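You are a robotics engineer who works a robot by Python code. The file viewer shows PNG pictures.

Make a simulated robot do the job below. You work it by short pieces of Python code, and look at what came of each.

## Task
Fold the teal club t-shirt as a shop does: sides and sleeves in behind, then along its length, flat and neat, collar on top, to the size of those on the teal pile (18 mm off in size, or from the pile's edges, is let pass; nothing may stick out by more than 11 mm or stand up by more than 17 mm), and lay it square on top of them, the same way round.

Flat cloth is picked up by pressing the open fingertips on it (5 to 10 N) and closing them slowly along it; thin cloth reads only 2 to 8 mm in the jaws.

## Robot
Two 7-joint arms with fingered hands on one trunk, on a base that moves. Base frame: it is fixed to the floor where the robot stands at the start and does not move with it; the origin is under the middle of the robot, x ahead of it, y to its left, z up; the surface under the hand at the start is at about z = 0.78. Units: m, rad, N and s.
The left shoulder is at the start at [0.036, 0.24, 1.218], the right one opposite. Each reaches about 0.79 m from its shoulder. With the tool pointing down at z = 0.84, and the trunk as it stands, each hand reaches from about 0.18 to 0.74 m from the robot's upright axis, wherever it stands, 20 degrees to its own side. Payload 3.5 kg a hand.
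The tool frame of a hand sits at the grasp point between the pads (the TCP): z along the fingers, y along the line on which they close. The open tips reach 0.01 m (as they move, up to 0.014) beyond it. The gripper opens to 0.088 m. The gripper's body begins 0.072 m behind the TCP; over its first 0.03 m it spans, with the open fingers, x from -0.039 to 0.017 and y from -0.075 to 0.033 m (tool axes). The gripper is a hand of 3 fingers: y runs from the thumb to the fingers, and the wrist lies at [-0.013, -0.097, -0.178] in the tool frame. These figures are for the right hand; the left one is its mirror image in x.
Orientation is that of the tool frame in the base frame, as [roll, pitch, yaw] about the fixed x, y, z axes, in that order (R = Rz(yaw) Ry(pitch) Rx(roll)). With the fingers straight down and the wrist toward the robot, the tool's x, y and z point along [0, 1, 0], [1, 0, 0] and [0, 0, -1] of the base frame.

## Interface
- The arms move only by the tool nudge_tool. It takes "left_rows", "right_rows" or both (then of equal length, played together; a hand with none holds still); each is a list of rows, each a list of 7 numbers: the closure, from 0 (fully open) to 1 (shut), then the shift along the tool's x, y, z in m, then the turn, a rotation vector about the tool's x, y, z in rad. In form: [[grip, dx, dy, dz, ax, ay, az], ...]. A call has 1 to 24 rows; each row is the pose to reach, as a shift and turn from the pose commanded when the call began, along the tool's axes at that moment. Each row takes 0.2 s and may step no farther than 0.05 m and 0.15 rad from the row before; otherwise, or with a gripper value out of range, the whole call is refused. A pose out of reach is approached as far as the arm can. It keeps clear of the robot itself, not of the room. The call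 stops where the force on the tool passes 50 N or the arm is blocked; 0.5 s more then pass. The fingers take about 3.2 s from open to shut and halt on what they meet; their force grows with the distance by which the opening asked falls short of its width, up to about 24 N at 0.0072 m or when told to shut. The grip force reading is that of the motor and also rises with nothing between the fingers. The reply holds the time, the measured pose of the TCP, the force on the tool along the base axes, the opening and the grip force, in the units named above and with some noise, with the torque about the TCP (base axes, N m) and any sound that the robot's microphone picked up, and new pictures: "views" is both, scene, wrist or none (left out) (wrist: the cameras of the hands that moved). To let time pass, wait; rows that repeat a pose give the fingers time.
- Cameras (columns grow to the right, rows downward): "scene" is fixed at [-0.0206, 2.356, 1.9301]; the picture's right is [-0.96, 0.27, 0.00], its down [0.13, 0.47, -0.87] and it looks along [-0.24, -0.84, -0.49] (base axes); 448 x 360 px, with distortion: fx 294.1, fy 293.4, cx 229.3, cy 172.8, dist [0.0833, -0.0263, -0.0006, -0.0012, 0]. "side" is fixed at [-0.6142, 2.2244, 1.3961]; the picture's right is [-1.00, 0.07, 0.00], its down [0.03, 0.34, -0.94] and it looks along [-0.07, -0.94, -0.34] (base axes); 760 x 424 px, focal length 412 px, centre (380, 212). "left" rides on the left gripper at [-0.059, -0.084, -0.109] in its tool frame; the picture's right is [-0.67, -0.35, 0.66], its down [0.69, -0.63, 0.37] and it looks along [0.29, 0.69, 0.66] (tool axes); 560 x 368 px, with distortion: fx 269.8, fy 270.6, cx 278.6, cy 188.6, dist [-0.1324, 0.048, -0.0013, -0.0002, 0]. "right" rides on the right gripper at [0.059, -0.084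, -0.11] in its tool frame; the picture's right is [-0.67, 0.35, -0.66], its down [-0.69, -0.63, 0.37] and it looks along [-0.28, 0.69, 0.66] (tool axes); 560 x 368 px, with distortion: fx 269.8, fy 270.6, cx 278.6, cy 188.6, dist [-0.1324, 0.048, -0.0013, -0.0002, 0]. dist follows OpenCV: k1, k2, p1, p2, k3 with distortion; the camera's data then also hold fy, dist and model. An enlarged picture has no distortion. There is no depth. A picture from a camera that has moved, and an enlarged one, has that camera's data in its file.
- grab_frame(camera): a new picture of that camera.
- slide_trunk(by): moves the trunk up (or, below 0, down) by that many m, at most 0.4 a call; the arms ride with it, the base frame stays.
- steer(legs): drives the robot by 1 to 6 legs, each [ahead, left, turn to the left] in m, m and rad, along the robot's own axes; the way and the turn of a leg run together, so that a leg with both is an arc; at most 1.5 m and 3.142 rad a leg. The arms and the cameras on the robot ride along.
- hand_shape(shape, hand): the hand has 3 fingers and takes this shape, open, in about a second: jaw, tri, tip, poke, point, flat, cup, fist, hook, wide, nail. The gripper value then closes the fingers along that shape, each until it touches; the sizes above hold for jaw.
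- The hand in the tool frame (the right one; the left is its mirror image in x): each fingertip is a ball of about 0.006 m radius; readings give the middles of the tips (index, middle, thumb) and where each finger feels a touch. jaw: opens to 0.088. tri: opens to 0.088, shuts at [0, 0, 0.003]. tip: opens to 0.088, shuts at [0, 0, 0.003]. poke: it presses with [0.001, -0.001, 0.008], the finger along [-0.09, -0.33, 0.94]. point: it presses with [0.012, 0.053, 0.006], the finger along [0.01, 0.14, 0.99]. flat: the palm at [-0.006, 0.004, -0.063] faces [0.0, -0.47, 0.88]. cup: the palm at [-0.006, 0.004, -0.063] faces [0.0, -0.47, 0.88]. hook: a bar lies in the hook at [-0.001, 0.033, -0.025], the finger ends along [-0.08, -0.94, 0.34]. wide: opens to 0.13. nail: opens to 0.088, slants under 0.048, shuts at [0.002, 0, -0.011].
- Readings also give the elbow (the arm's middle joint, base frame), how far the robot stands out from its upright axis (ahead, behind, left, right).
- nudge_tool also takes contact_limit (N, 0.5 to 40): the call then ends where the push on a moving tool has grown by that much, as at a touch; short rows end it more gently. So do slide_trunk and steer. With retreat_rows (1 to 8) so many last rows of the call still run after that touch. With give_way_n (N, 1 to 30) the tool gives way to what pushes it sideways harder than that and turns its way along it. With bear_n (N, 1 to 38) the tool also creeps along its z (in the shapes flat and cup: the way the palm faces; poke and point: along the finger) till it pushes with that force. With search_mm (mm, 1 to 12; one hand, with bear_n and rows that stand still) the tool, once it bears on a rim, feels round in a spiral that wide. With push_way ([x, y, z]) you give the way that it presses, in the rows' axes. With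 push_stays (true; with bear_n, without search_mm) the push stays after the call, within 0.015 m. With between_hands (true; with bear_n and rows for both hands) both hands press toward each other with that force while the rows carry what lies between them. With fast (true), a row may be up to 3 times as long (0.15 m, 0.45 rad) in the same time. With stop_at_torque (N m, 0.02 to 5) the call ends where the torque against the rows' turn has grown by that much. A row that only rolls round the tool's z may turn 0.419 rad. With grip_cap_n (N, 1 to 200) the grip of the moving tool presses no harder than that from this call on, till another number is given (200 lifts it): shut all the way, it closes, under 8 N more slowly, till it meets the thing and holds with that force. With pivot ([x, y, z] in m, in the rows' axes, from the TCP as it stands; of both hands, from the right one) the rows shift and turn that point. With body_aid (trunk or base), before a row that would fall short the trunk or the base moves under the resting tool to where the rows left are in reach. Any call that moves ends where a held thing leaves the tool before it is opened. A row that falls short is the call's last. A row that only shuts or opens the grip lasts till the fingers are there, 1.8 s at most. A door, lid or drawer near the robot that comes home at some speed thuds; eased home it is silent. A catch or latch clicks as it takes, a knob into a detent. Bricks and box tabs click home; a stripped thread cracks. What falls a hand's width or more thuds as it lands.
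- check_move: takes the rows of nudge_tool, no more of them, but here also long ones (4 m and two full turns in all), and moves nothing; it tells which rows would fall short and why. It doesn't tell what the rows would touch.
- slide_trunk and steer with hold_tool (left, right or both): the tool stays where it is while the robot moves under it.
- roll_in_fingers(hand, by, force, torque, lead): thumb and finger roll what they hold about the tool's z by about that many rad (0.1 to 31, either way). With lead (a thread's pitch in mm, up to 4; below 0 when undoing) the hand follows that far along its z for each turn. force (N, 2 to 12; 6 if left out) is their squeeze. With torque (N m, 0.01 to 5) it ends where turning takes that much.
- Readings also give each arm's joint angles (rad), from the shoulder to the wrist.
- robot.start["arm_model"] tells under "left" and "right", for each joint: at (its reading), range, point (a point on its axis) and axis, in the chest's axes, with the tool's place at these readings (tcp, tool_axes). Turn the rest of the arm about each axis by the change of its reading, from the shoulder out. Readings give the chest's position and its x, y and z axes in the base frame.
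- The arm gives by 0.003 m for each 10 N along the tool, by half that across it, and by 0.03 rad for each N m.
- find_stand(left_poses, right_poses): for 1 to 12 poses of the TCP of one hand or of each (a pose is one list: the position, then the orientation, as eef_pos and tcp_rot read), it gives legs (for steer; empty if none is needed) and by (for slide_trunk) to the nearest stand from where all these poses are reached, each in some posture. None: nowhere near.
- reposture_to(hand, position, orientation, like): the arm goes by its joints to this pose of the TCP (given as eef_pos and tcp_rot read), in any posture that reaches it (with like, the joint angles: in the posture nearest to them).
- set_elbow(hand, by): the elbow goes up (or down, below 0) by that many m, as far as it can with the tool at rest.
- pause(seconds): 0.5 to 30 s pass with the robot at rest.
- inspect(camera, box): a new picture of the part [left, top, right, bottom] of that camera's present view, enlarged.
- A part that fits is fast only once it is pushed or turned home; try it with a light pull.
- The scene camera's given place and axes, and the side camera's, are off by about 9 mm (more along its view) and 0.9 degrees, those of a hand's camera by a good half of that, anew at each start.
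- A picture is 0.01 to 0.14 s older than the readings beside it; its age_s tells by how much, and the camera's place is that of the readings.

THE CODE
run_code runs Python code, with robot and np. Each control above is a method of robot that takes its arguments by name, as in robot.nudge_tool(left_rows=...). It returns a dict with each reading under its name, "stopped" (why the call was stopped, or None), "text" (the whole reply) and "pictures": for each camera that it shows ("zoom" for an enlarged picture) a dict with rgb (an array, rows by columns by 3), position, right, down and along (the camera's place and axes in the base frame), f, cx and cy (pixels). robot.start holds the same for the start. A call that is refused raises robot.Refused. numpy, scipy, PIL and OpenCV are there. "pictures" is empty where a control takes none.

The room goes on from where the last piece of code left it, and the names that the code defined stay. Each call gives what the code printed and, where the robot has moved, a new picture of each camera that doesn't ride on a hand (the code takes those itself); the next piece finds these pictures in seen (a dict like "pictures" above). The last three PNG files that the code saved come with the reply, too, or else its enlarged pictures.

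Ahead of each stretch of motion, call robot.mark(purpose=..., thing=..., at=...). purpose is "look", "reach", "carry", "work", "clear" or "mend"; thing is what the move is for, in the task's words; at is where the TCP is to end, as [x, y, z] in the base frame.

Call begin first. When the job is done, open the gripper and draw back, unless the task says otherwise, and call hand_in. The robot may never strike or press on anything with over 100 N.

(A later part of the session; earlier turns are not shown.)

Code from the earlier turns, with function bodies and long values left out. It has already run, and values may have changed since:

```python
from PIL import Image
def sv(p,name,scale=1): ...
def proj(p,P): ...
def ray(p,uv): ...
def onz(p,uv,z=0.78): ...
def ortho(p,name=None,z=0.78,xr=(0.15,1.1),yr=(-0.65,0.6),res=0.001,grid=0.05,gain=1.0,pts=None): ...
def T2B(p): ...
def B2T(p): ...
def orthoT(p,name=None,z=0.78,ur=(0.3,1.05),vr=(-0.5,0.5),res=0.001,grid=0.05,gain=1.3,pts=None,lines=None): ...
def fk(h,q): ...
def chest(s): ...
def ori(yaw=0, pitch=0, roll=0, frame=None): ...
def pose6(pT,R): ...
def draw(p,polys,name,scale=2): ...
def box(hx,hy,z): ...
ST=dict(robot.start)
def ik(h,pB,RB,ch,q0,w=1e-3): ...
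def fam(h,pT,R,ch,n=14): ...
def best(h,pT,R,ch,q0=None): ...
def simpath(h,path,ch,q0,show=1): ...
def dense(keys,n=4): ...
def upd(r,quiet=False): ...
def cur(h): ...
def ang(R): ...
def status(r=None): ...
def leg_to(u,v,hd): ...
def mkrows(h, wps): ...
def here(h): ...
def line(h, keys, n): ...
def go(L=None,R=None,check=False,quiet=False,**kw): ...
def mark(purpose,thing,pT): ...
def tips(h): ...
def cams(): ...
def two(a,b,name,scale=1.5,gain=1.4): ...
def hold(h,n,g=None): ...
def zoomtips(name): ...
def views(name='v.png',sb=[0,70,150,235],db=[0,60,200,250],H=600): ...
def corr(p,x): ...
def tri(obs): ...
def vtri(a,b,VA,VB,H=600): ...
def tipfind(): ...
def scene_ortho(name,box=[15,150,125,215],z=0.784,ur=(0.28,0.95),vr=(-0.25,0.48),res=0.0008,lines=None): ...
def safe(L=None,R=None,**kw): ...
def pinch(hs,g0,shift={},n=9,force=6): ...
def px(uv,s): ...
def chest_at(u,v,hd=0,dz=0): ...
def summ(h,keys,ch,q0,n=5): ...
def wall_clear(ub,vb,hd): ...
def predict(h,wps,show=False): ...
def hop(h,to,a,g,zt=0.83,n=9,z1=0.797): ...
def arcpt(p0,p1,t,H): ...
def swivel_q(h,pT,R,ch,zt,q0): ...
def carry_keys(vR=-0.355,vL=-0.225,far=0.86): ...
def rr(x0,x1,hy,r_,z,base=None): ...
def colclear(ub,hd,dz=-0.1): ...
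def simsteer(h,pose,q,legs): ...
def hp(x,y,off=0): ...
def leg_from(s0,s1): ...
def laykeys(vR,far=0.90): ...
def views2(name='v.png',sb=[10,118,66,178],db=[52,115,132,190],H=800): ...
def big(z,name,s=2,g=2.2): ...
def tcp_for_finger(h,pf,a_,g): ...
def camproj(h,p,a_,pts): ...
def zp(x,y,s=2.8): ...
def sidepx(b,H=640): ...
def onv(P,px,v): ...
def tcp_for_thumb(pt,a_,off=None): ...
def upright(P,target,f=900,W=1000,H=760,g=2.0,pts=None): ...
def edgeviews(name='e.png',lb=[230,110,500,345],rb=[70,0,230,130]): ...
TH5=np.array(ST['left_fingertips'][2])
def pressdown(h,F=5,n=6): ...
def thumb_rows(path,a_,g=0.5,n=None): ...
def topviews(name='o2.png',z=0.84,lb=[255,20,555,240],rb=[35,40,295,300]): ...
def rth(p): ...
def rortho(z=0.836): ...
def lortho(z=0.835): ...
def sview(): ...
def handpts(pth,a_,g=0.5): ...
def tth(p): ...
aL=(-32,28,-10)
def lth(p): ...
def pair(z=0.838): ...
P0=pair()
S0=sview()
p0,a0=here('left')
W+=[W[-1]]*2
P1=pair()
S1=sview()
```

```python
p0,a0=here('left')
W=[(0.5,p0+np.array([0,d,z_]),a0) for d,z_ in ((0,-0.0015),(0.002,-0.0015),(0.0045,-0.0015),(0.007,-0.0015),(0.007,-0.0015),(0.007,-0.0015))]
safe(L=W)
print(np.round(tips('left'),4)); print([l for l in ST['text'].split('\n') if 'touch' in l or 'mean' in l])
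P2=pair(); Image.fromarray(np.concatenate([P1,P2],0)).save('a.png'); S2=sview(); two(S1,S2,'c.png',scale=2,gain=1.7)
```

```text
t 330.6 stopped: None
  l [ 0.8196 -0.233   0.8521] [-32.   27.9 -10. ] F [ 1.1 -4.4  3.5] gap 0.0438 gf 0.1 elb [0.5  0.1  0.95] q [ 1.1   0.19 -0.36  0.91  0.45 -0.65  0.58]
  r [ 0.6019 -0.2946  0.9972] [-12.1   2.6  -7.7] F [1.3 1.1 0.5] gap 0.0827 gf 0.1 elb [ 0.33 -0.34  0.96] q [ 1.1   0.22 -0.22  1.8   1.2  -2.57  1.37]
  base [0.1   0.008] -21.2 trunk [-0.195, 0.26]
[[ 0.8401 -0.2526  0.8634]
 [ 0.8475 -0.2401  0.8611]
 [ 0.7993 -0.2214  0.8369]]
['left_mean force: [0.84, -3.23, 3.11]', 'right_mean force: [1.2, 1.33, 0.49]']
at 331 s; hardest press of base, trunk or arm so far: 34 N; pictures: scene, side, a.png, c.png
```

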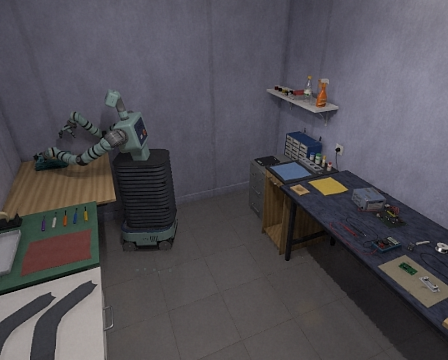

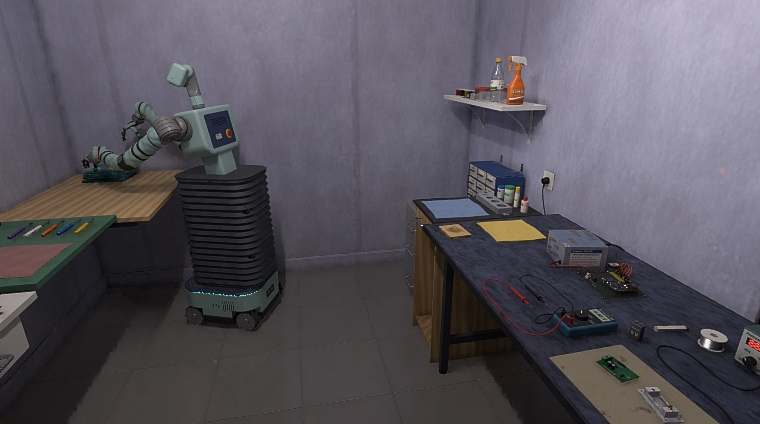

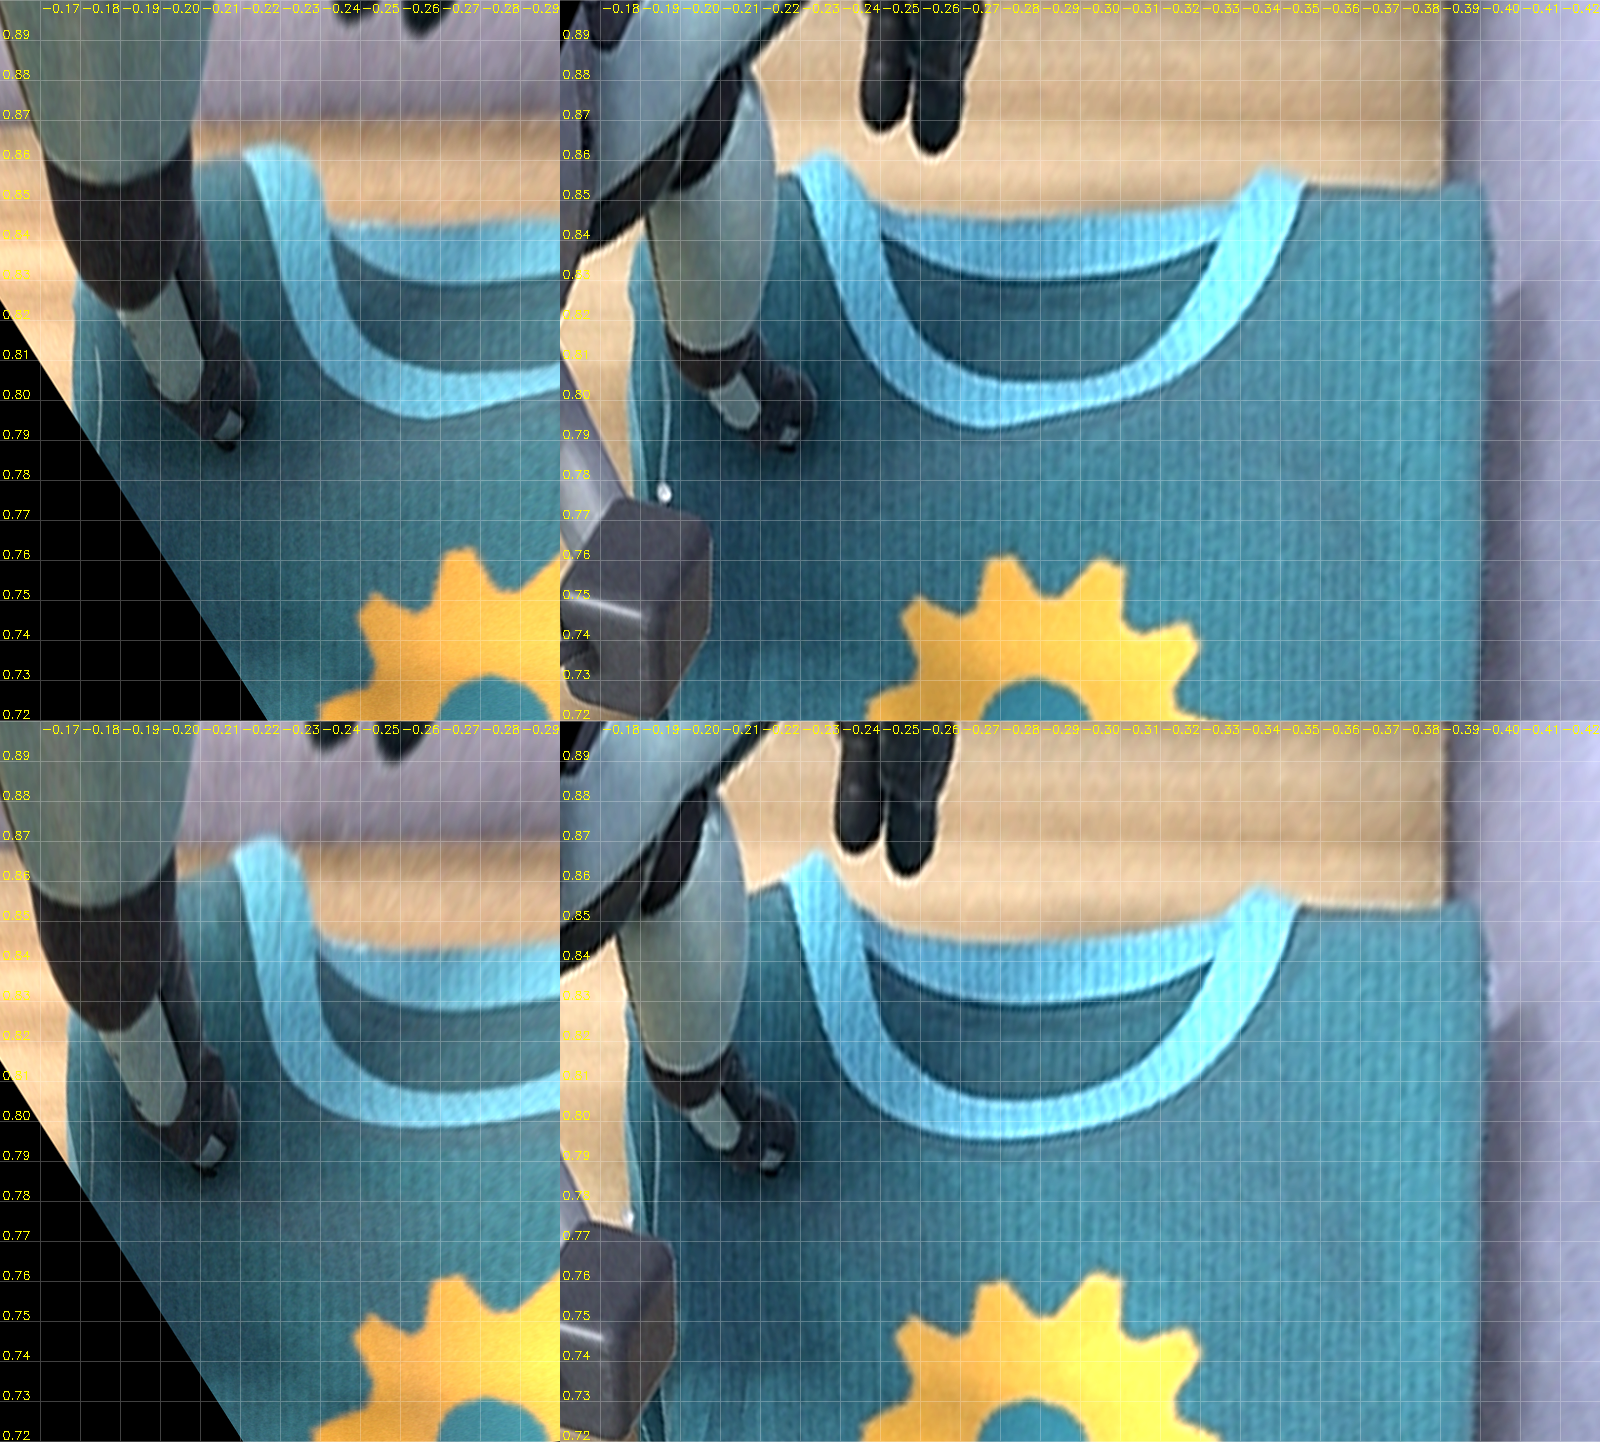

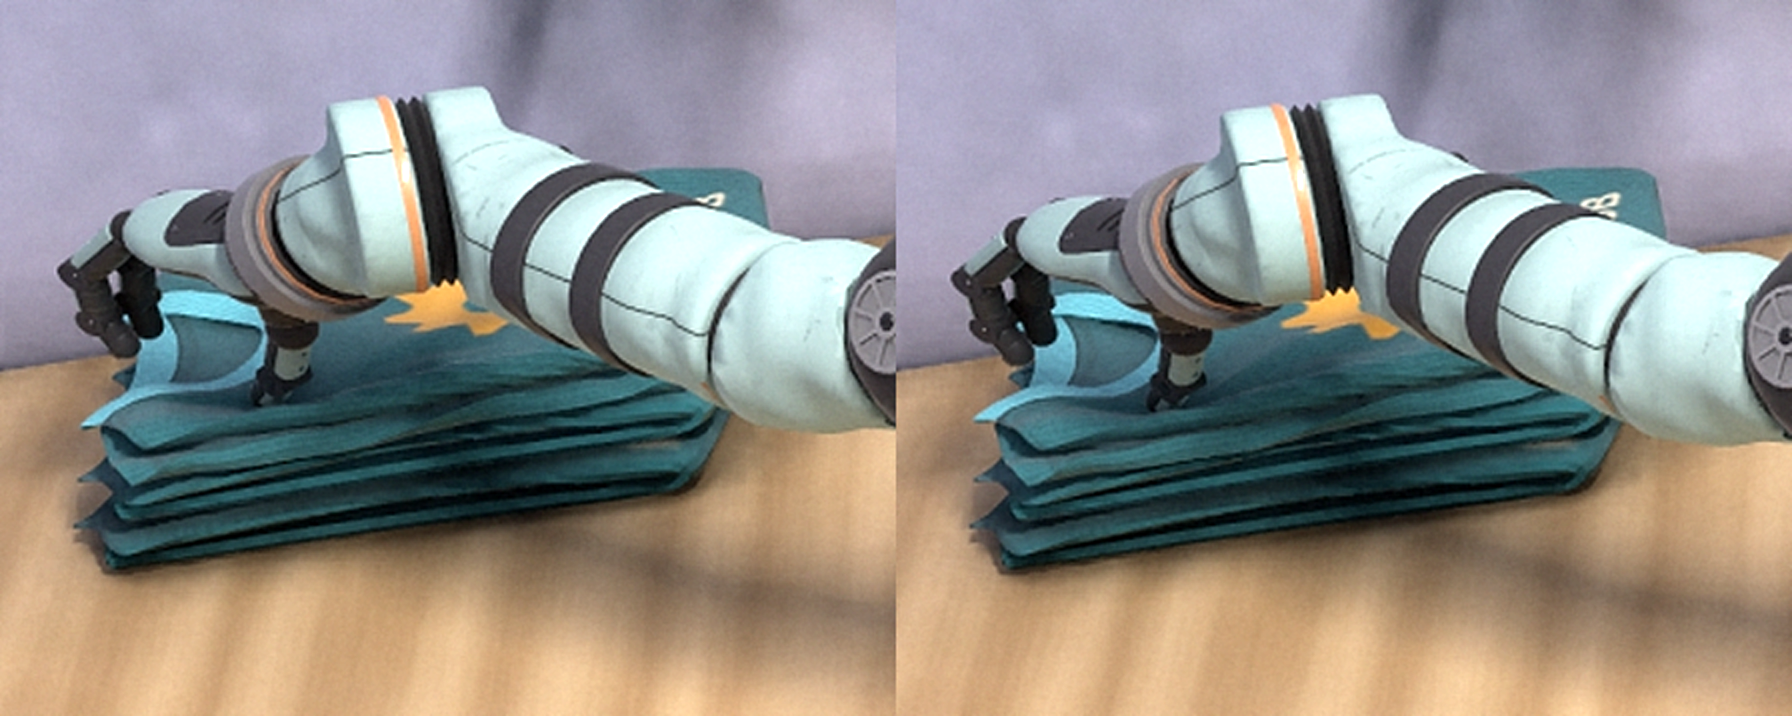

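```python
p0,a0=here('left')
W=[(0.5,p0+np.array([0,d,0]),a0) for d in (0.002,0.004,0.006,0.008,0.008)]
safe(L=W)
print(np.round(tips('left'),4))
P3=pair(); Image.fromarray(np.concatenate([P1,P3],0)).save('a.png'); S3=sview(); two(S1,S3,'c.png',scale=2,gain=1.7)
```

```text
t 331.6 stopped: None
  l [ 0.8192 -0.2255  0.8523] [-31.9  27.8 -10.2] F [ 0.8 -3.9  3.9] gap 0.0448 gf 0.1 elb [0.5  0.11 0.95] q [ 1.08  0.2  -0.36  0.95  0.46 -0.67  0.58]
  r [ 0.6018 -0.2945  0.9972] [-12.1   2.6  -7.7] F [1.3 1.1 0.6] gap 0.0827 gf 0.0 elb [ 0.33 -0.34  0.96] q [ 1.1   0.22 -0.22  1.8   1.2  -2.57  1.37]
  base [0.1   0.008] -21.2 trunk [-0.195, 0.26]
[[ 0.8398 -0.2451  0.8635]
 [ 0.8471 -0.2326  0.8612]
 [ 0.7978 -0.2125  0.8376]]
at 332 s; hardest press of base, trunk or arm so far: 34 N; pictures: scene, side, a.png, c.png
```

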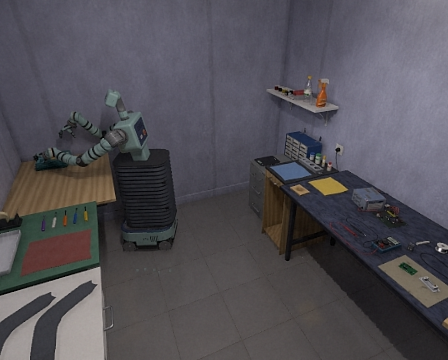

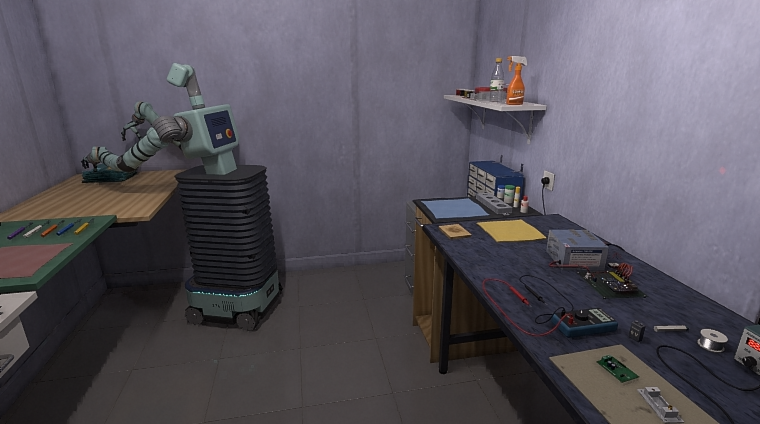

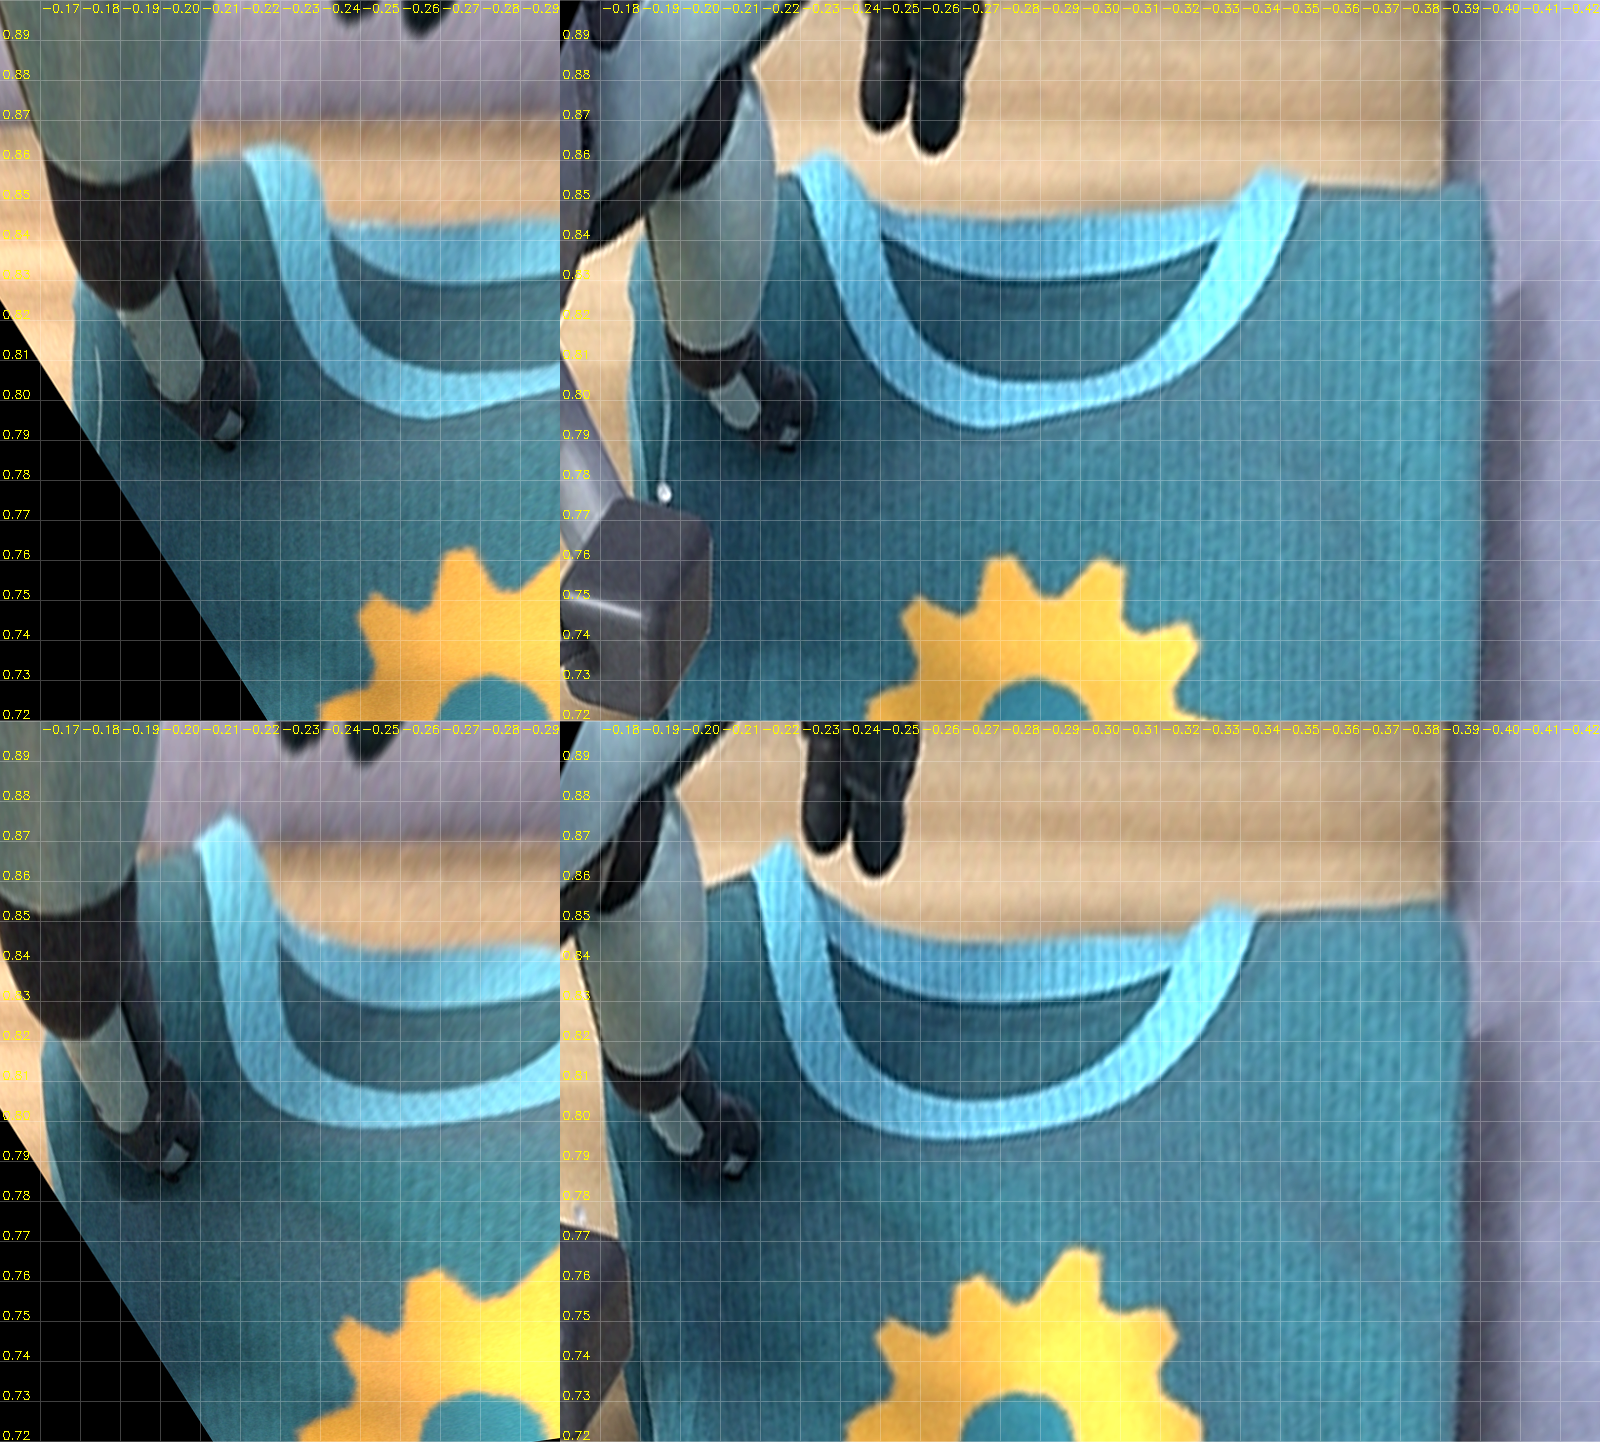

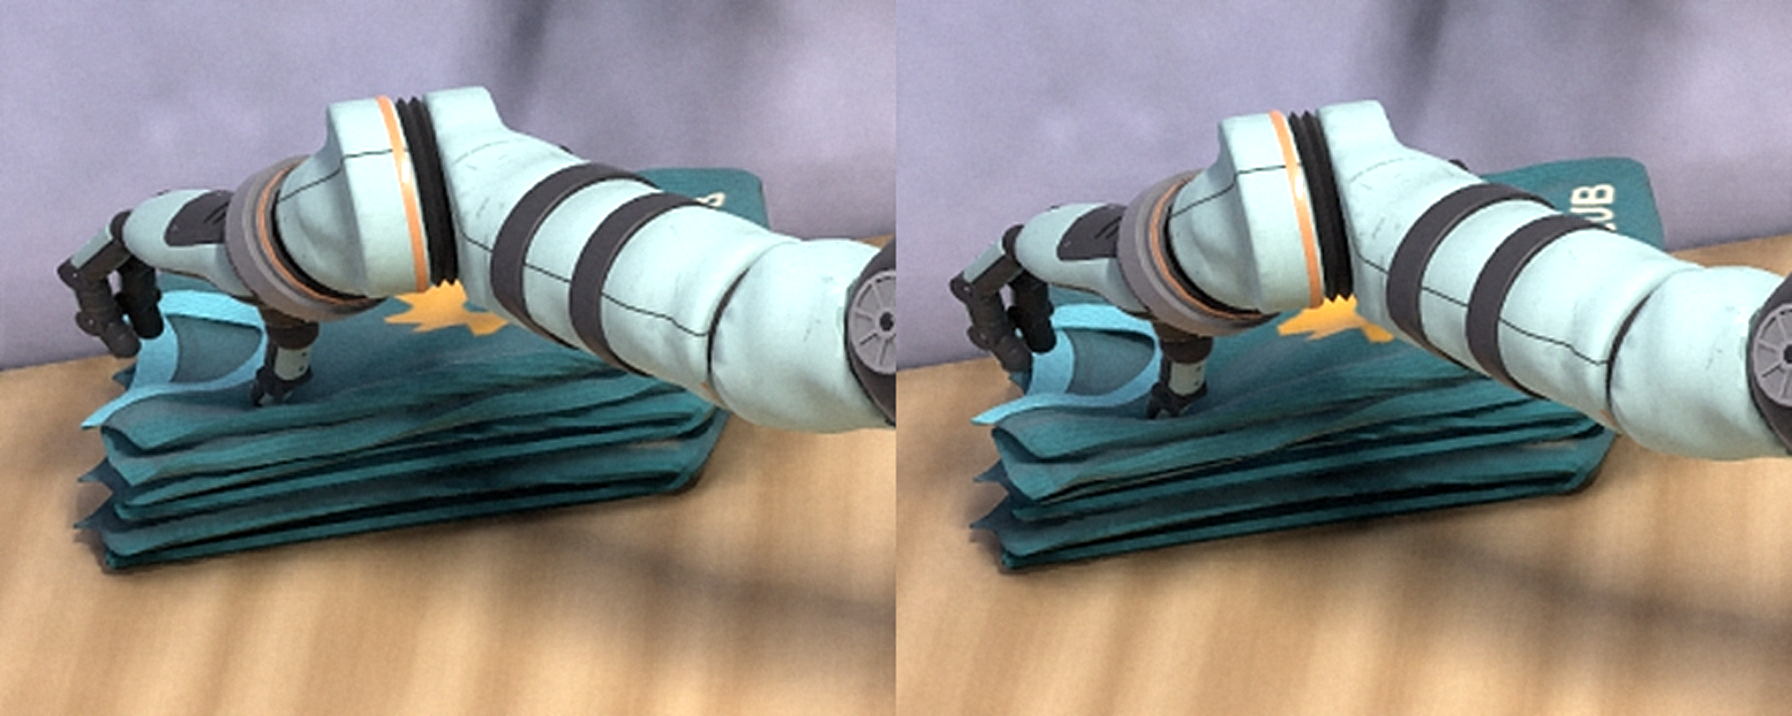

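```python
p0,a0=here('left')
W=[(0.5,p0+np.array([0,d,-0.0005]),a0) for d in (-0.002,-0.004,-0.006,-0.0075,-0.0075)]
safe(L=W)
print(np.round(tips('left'),4))
P4=pair(); Image.fromarray(np.concatenate([P1,P4],0)).save('a.png'); S4=sview(); two(S1,S4,'c.png',scale=2,gain=1.7)
```

```text
t 333.1 stopped: None
  l [ 0.8191 -0.2308  0.8532] [-32.1  27.6  -9.9] F [0.4 1.3 6.5] gap 0.0477 gf 0.1 elb [0.5  0.1  0.95] q [ 1.1   0.19 -0.36  0.91  0.46 -0.66  0.58]
  r [ 0.6016 -0.2937  0.9975] [-12.1   2.7  -7.7] F [1.2 1.1 0.4] gap 0.0827 gf 0.0 elb [ 0.33 -0.34  0.96] q [ 1.1   0.23 -0.22  1.8   1.2  -2.57  1.37]
  base [0.1   0.008] -21.2 trunk [-0.195, 0.26]
[[ 0.8396 -0.2505  0.8643]
 [ 0.847  -0.238   0.862 ]
 [ 0.7987 -0.2163  0.8367]]
at 333 s; hardest press of base, trunk or arm so far: 34 N; pictures: scene, side, a.png, c.png
```

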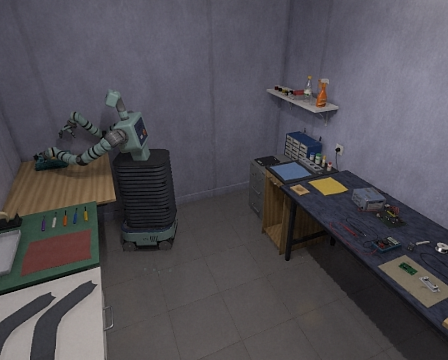

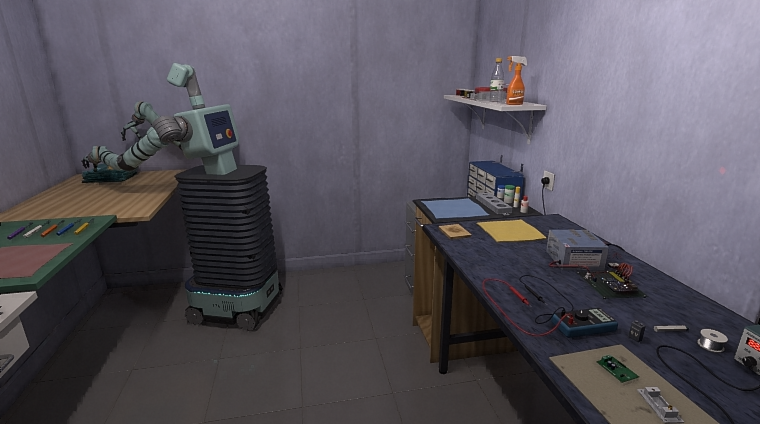

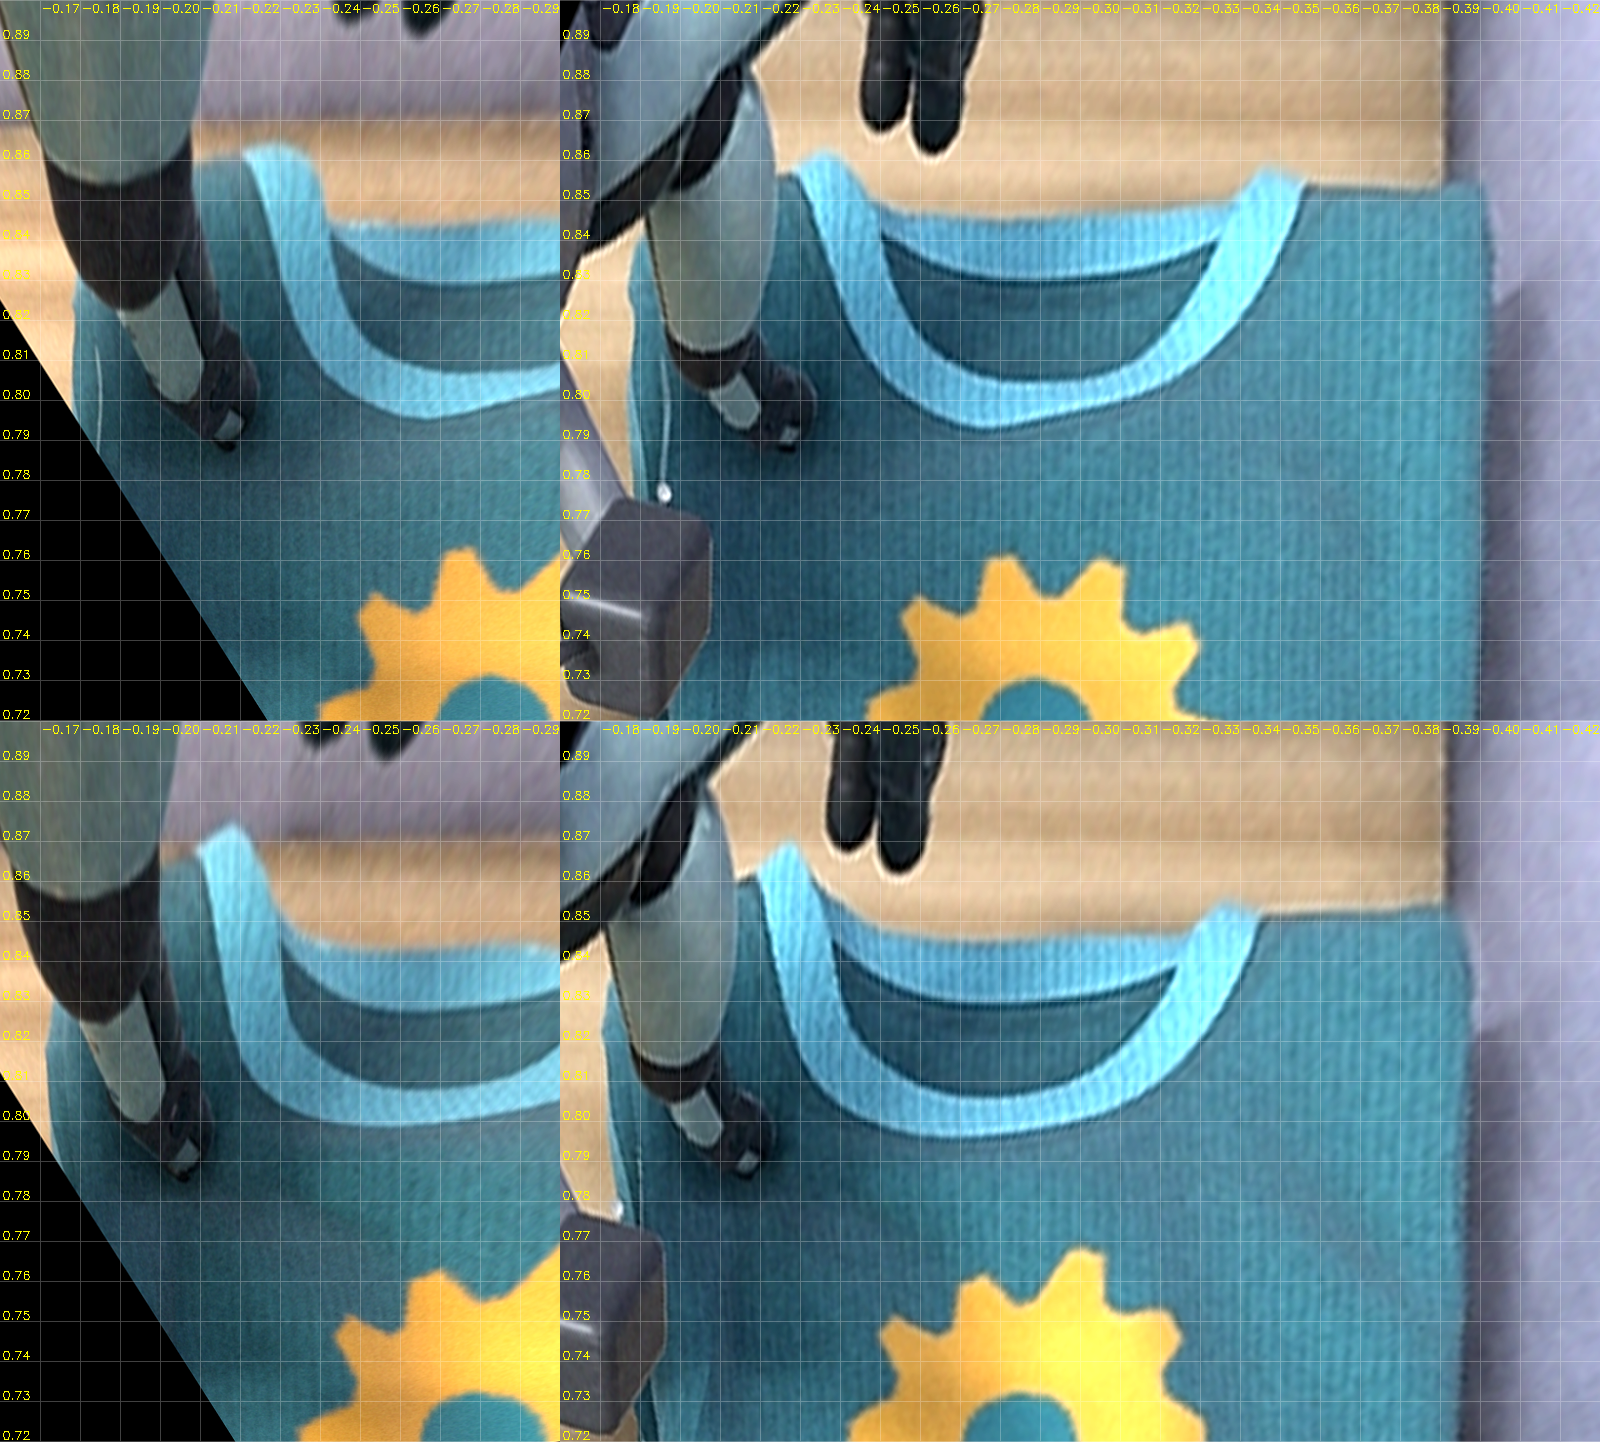

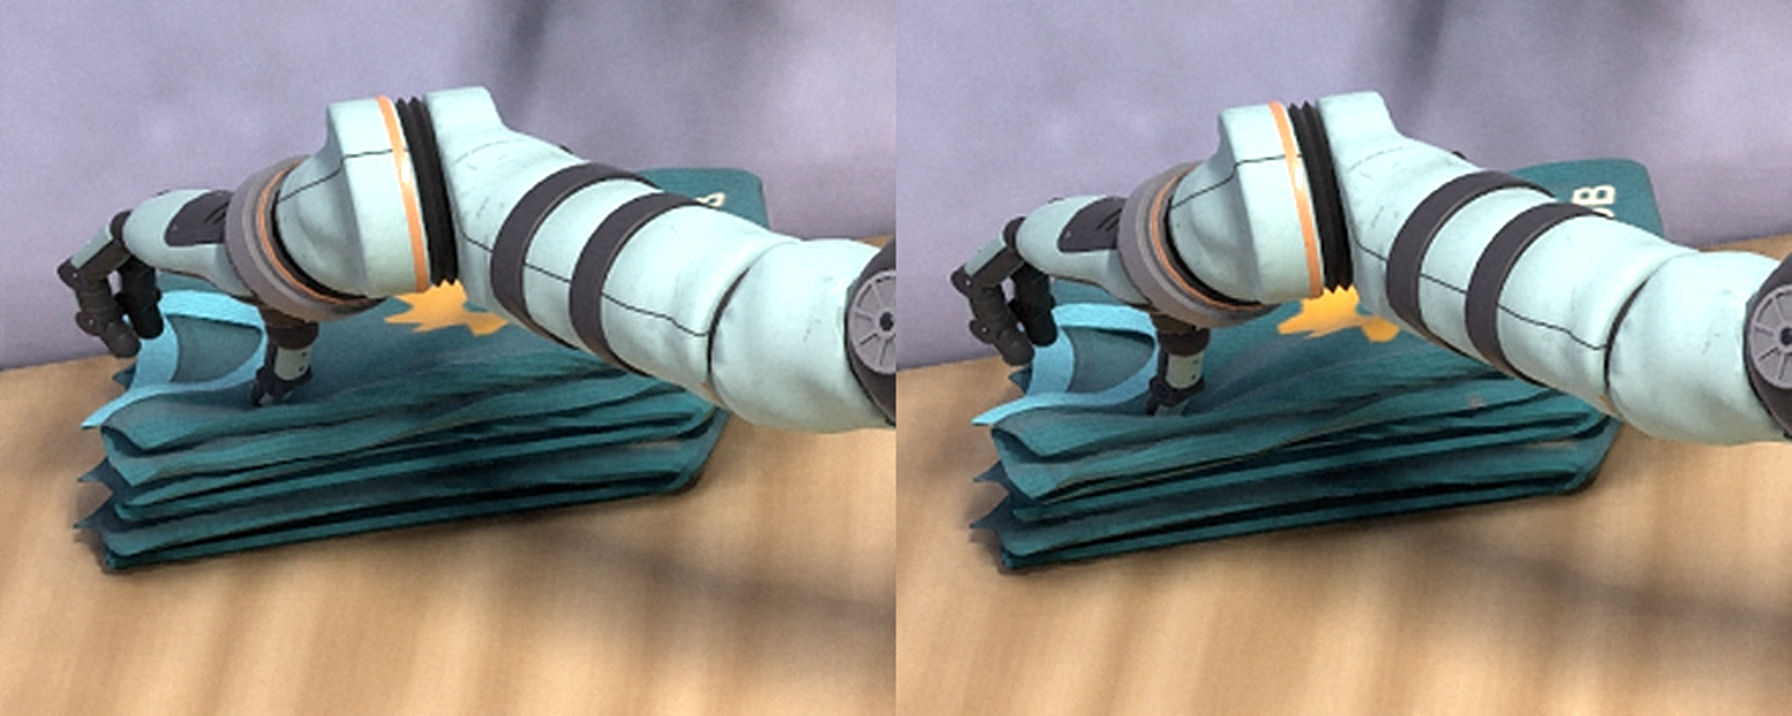

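```python
pm=B2T(np.array(ST['left_eef_pos'])); p0,a0=here('left'); print(pm.round(4),p0.round(4))
W=[(0.5,p0+np.array([0,d,z_]),a0) for d,z_ in ((0,0.0013),(-0.002,0.0015),(-0.004,0.0015),(-0.006,0.0015),(-0.006,0.0015))]
safe(L=W)
print(np.round(tips('left'),4))
P5=pair(); Image.fromarray(np.concatenate([P1,P5],0)).save('a.png'); S5=sview(); two(S1,S5,'c.png',scale=2,gain=1.7)
```

```text
[ 0.8191 -0.2308  0.8532] [ 0.8191 -0.2308  0.8532]
t 334.5 stopped: None
  l [ 0.8193 -0.2369  0.8523] [-32.1  27.8  -9.9] F [-0.6  0.6  1.5] gap 0.0446 gf 0.2 elb [0.5  0.09 0.96] q [ 1.12  0.18 -0.36  0.89  0.44 -0.64  0.58]
  r [ 0.6019 -0.2938  0.9975] [-12.1   2.7  -7.7] F [1.2 1.1 0.4] gap 0.0827 gf 0.1 elb [ 0.33 -0.34  0.96] q [ 1.1   0.22 -0.22  1.8   1.2  -2.57  1.37]
  base [0.1   0.008] -21.2 trunk [-0.195, 0.26]
[[ 0.8399 -0.2565  0.8635]
 [ 0.8472 -0.244   0.8612]
 [ 0.7983 -0.2256  0.8361]]
at 335 s; hardest press of base, trunk or arm so far: 34 N; pictures: scene, side, a.png, c.png
```

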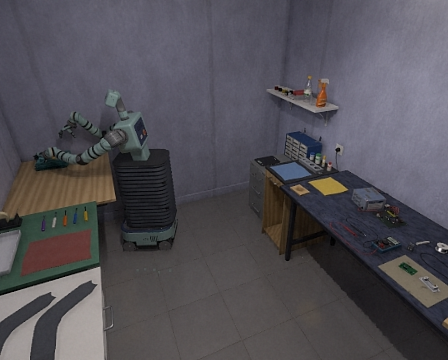

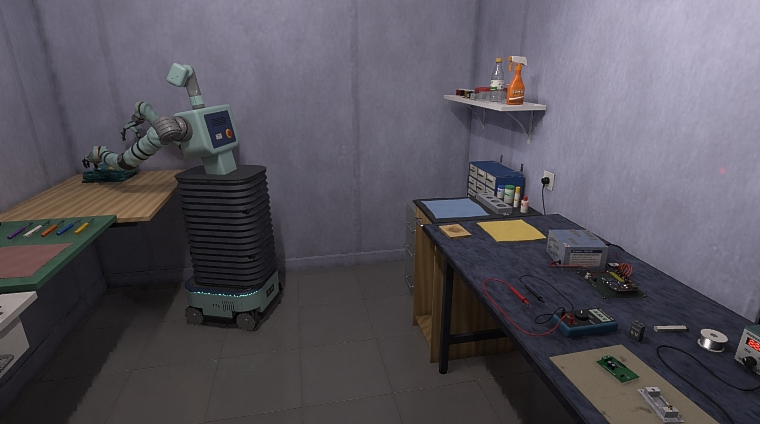

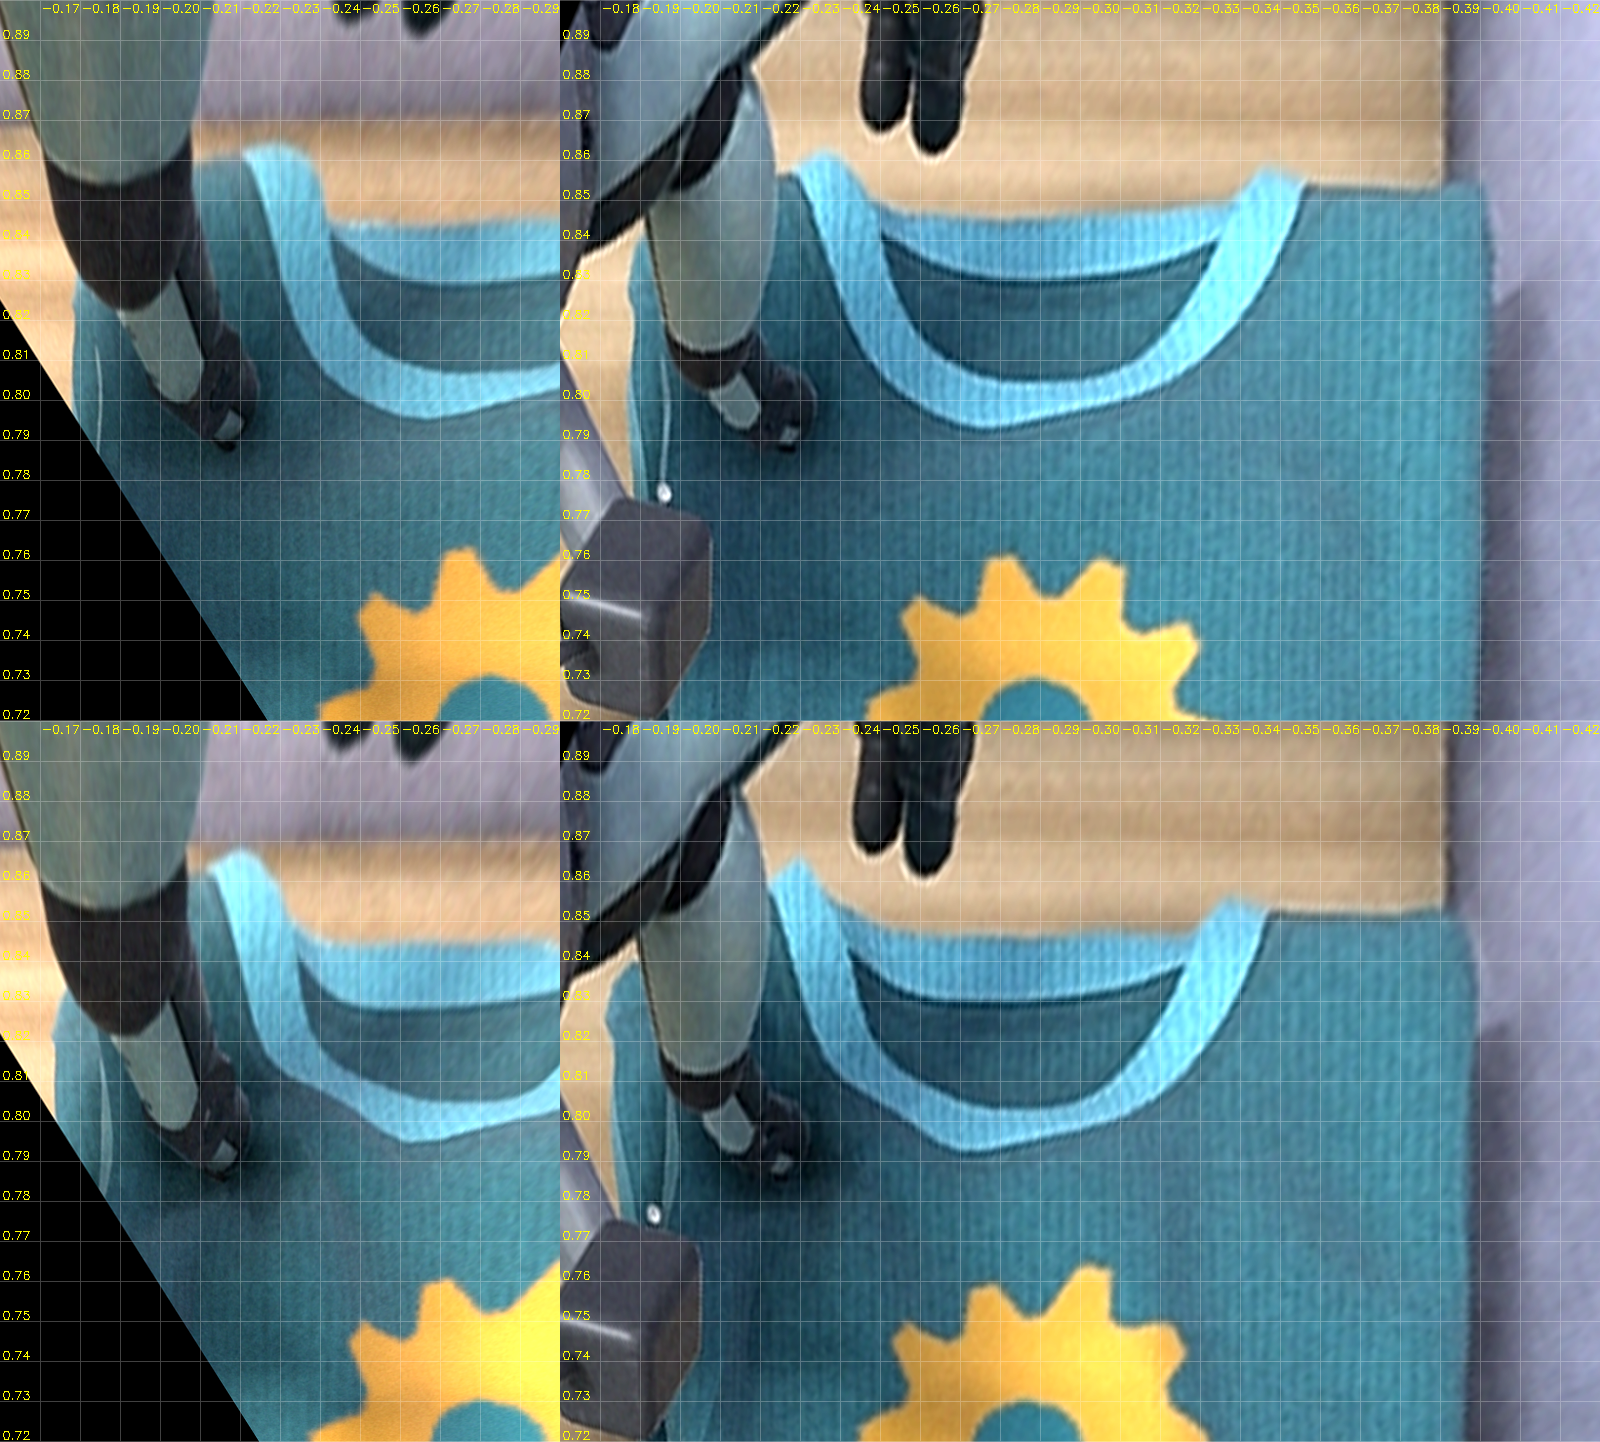

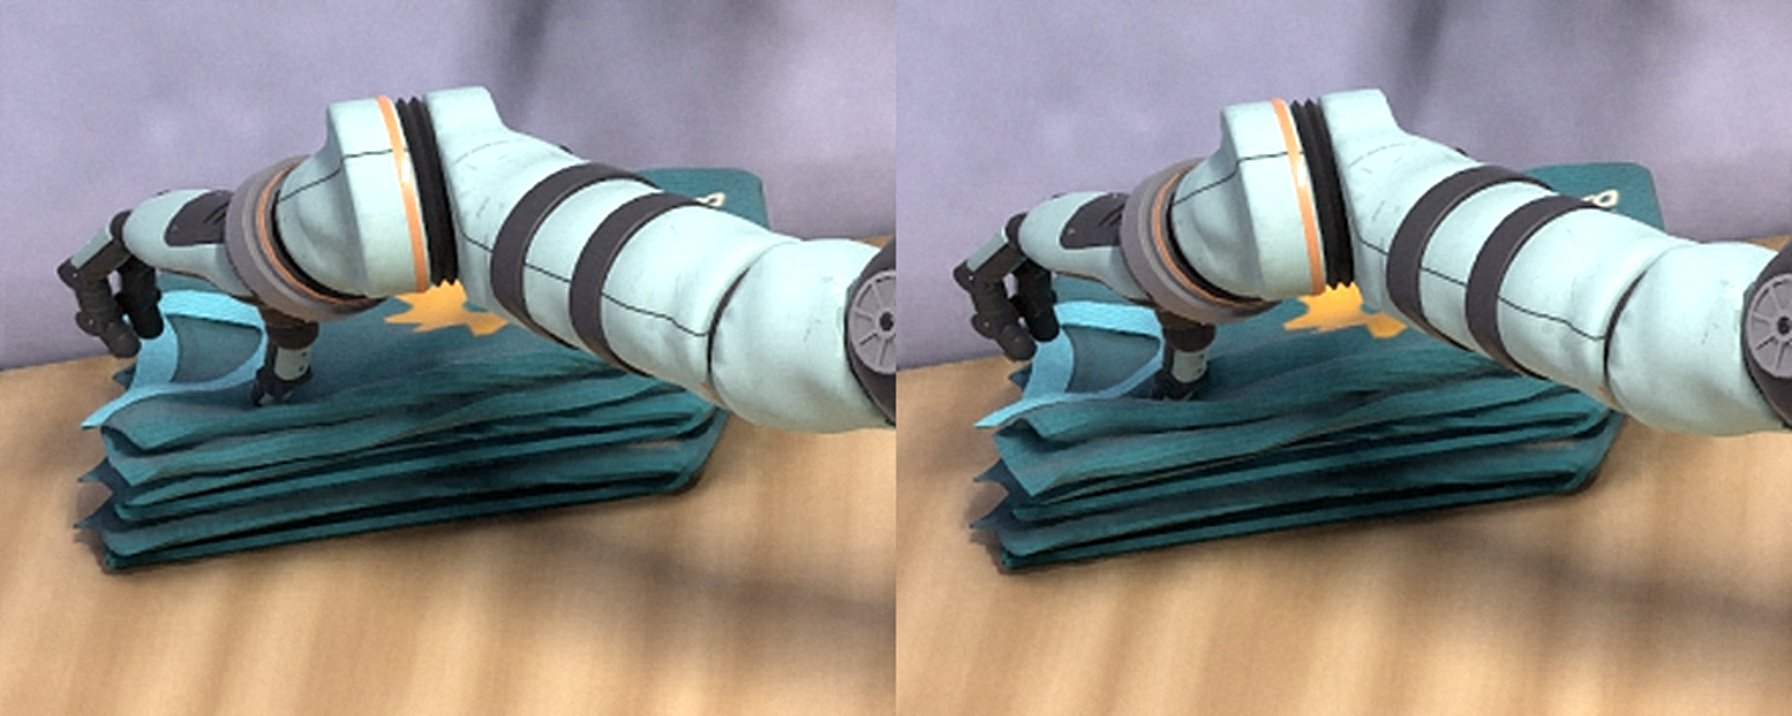

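```python
p0,a0=here('left')
W=[(0.5,p0+np.array([0,d,z_]),a0) for d,z_ in ((0.002,0.0005),(0.004,0.001),(0.006,0.0015),(0.008,0.002),(0.008,0.002))]
safe(L=W)
print(np.round(tips('left'),4))
P6=pair()
p0,a0=here('left')
W=line('left',[(0.5,p0+np.array([0,0.001,0.012]),a0),(0.5,p0+np.array([0,0.006,0.024]),a0)],3)
safe(L=W)
P7=pair(); Image.fromarray(np.concatenate([P6,P7],0)).save('a.png'); S7=sview(); two(S0,S7,'c.png',scale=2,gain=1.7)
```

```text
t 335.7 stopped: None
  l [ 0.8194 -0.2297  0.8536] [-32.   27.8 -10. ] F [ 0.5 -0.6 -0.4] gap 0.0442 gf 0.1 elb [0.5  0.1  0.95] q [ 1.09  0.19 -0.36  0.93  0.45 -0.67  0.58]
  r [ 0.6021 -0.2945  0.9972] [-12.1   2.6  -7.7] F [1.1 1.1 0.4] gap 0.0827 gf 0.0 elb [ 0.33 -0.34  0.96] q [ 1.1   0.22 -0.22  1.8   1.2  -2.57  1.37]
  base [0.1   0.008] -21.2 trunk [-0.195, 0.26]
[[ 0.8399 -0.2493  0.8648]
 [ 0.8473 -0.2368  0.8625]
 [ 0.7983 -0.2184  0.8378]]
t 336.8 stopped: None
  l [ 0.8195 -0.2231  0.8775] [-32.1  27.8 -10. ] F [-0.5 -0.1 -1.1] gap 0.0451 gf 0.1 elb [0.5  0.11 0.95] q [ 1.09  0.22 -0.34  1.02  0.49 -0.76  0.59]
  r [ 0.6021 -0.2942  0.9973] [-12.1   2.6  -7.7] F [1.2 1.1 0.5] gap 0.0827 gf 0.1 elb [ 0.33 -0.34  0.96] q [ 1.1   0.22 -0.22  1.81  1.2  -2.57  1.37]
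  base [0.1   0.008] -21.2 trunk [-0.195, 0.26]
at 337 s; hardest press of base, trunk or arm so far: 34 N; pictures: scene, side, a.png, c.png
```

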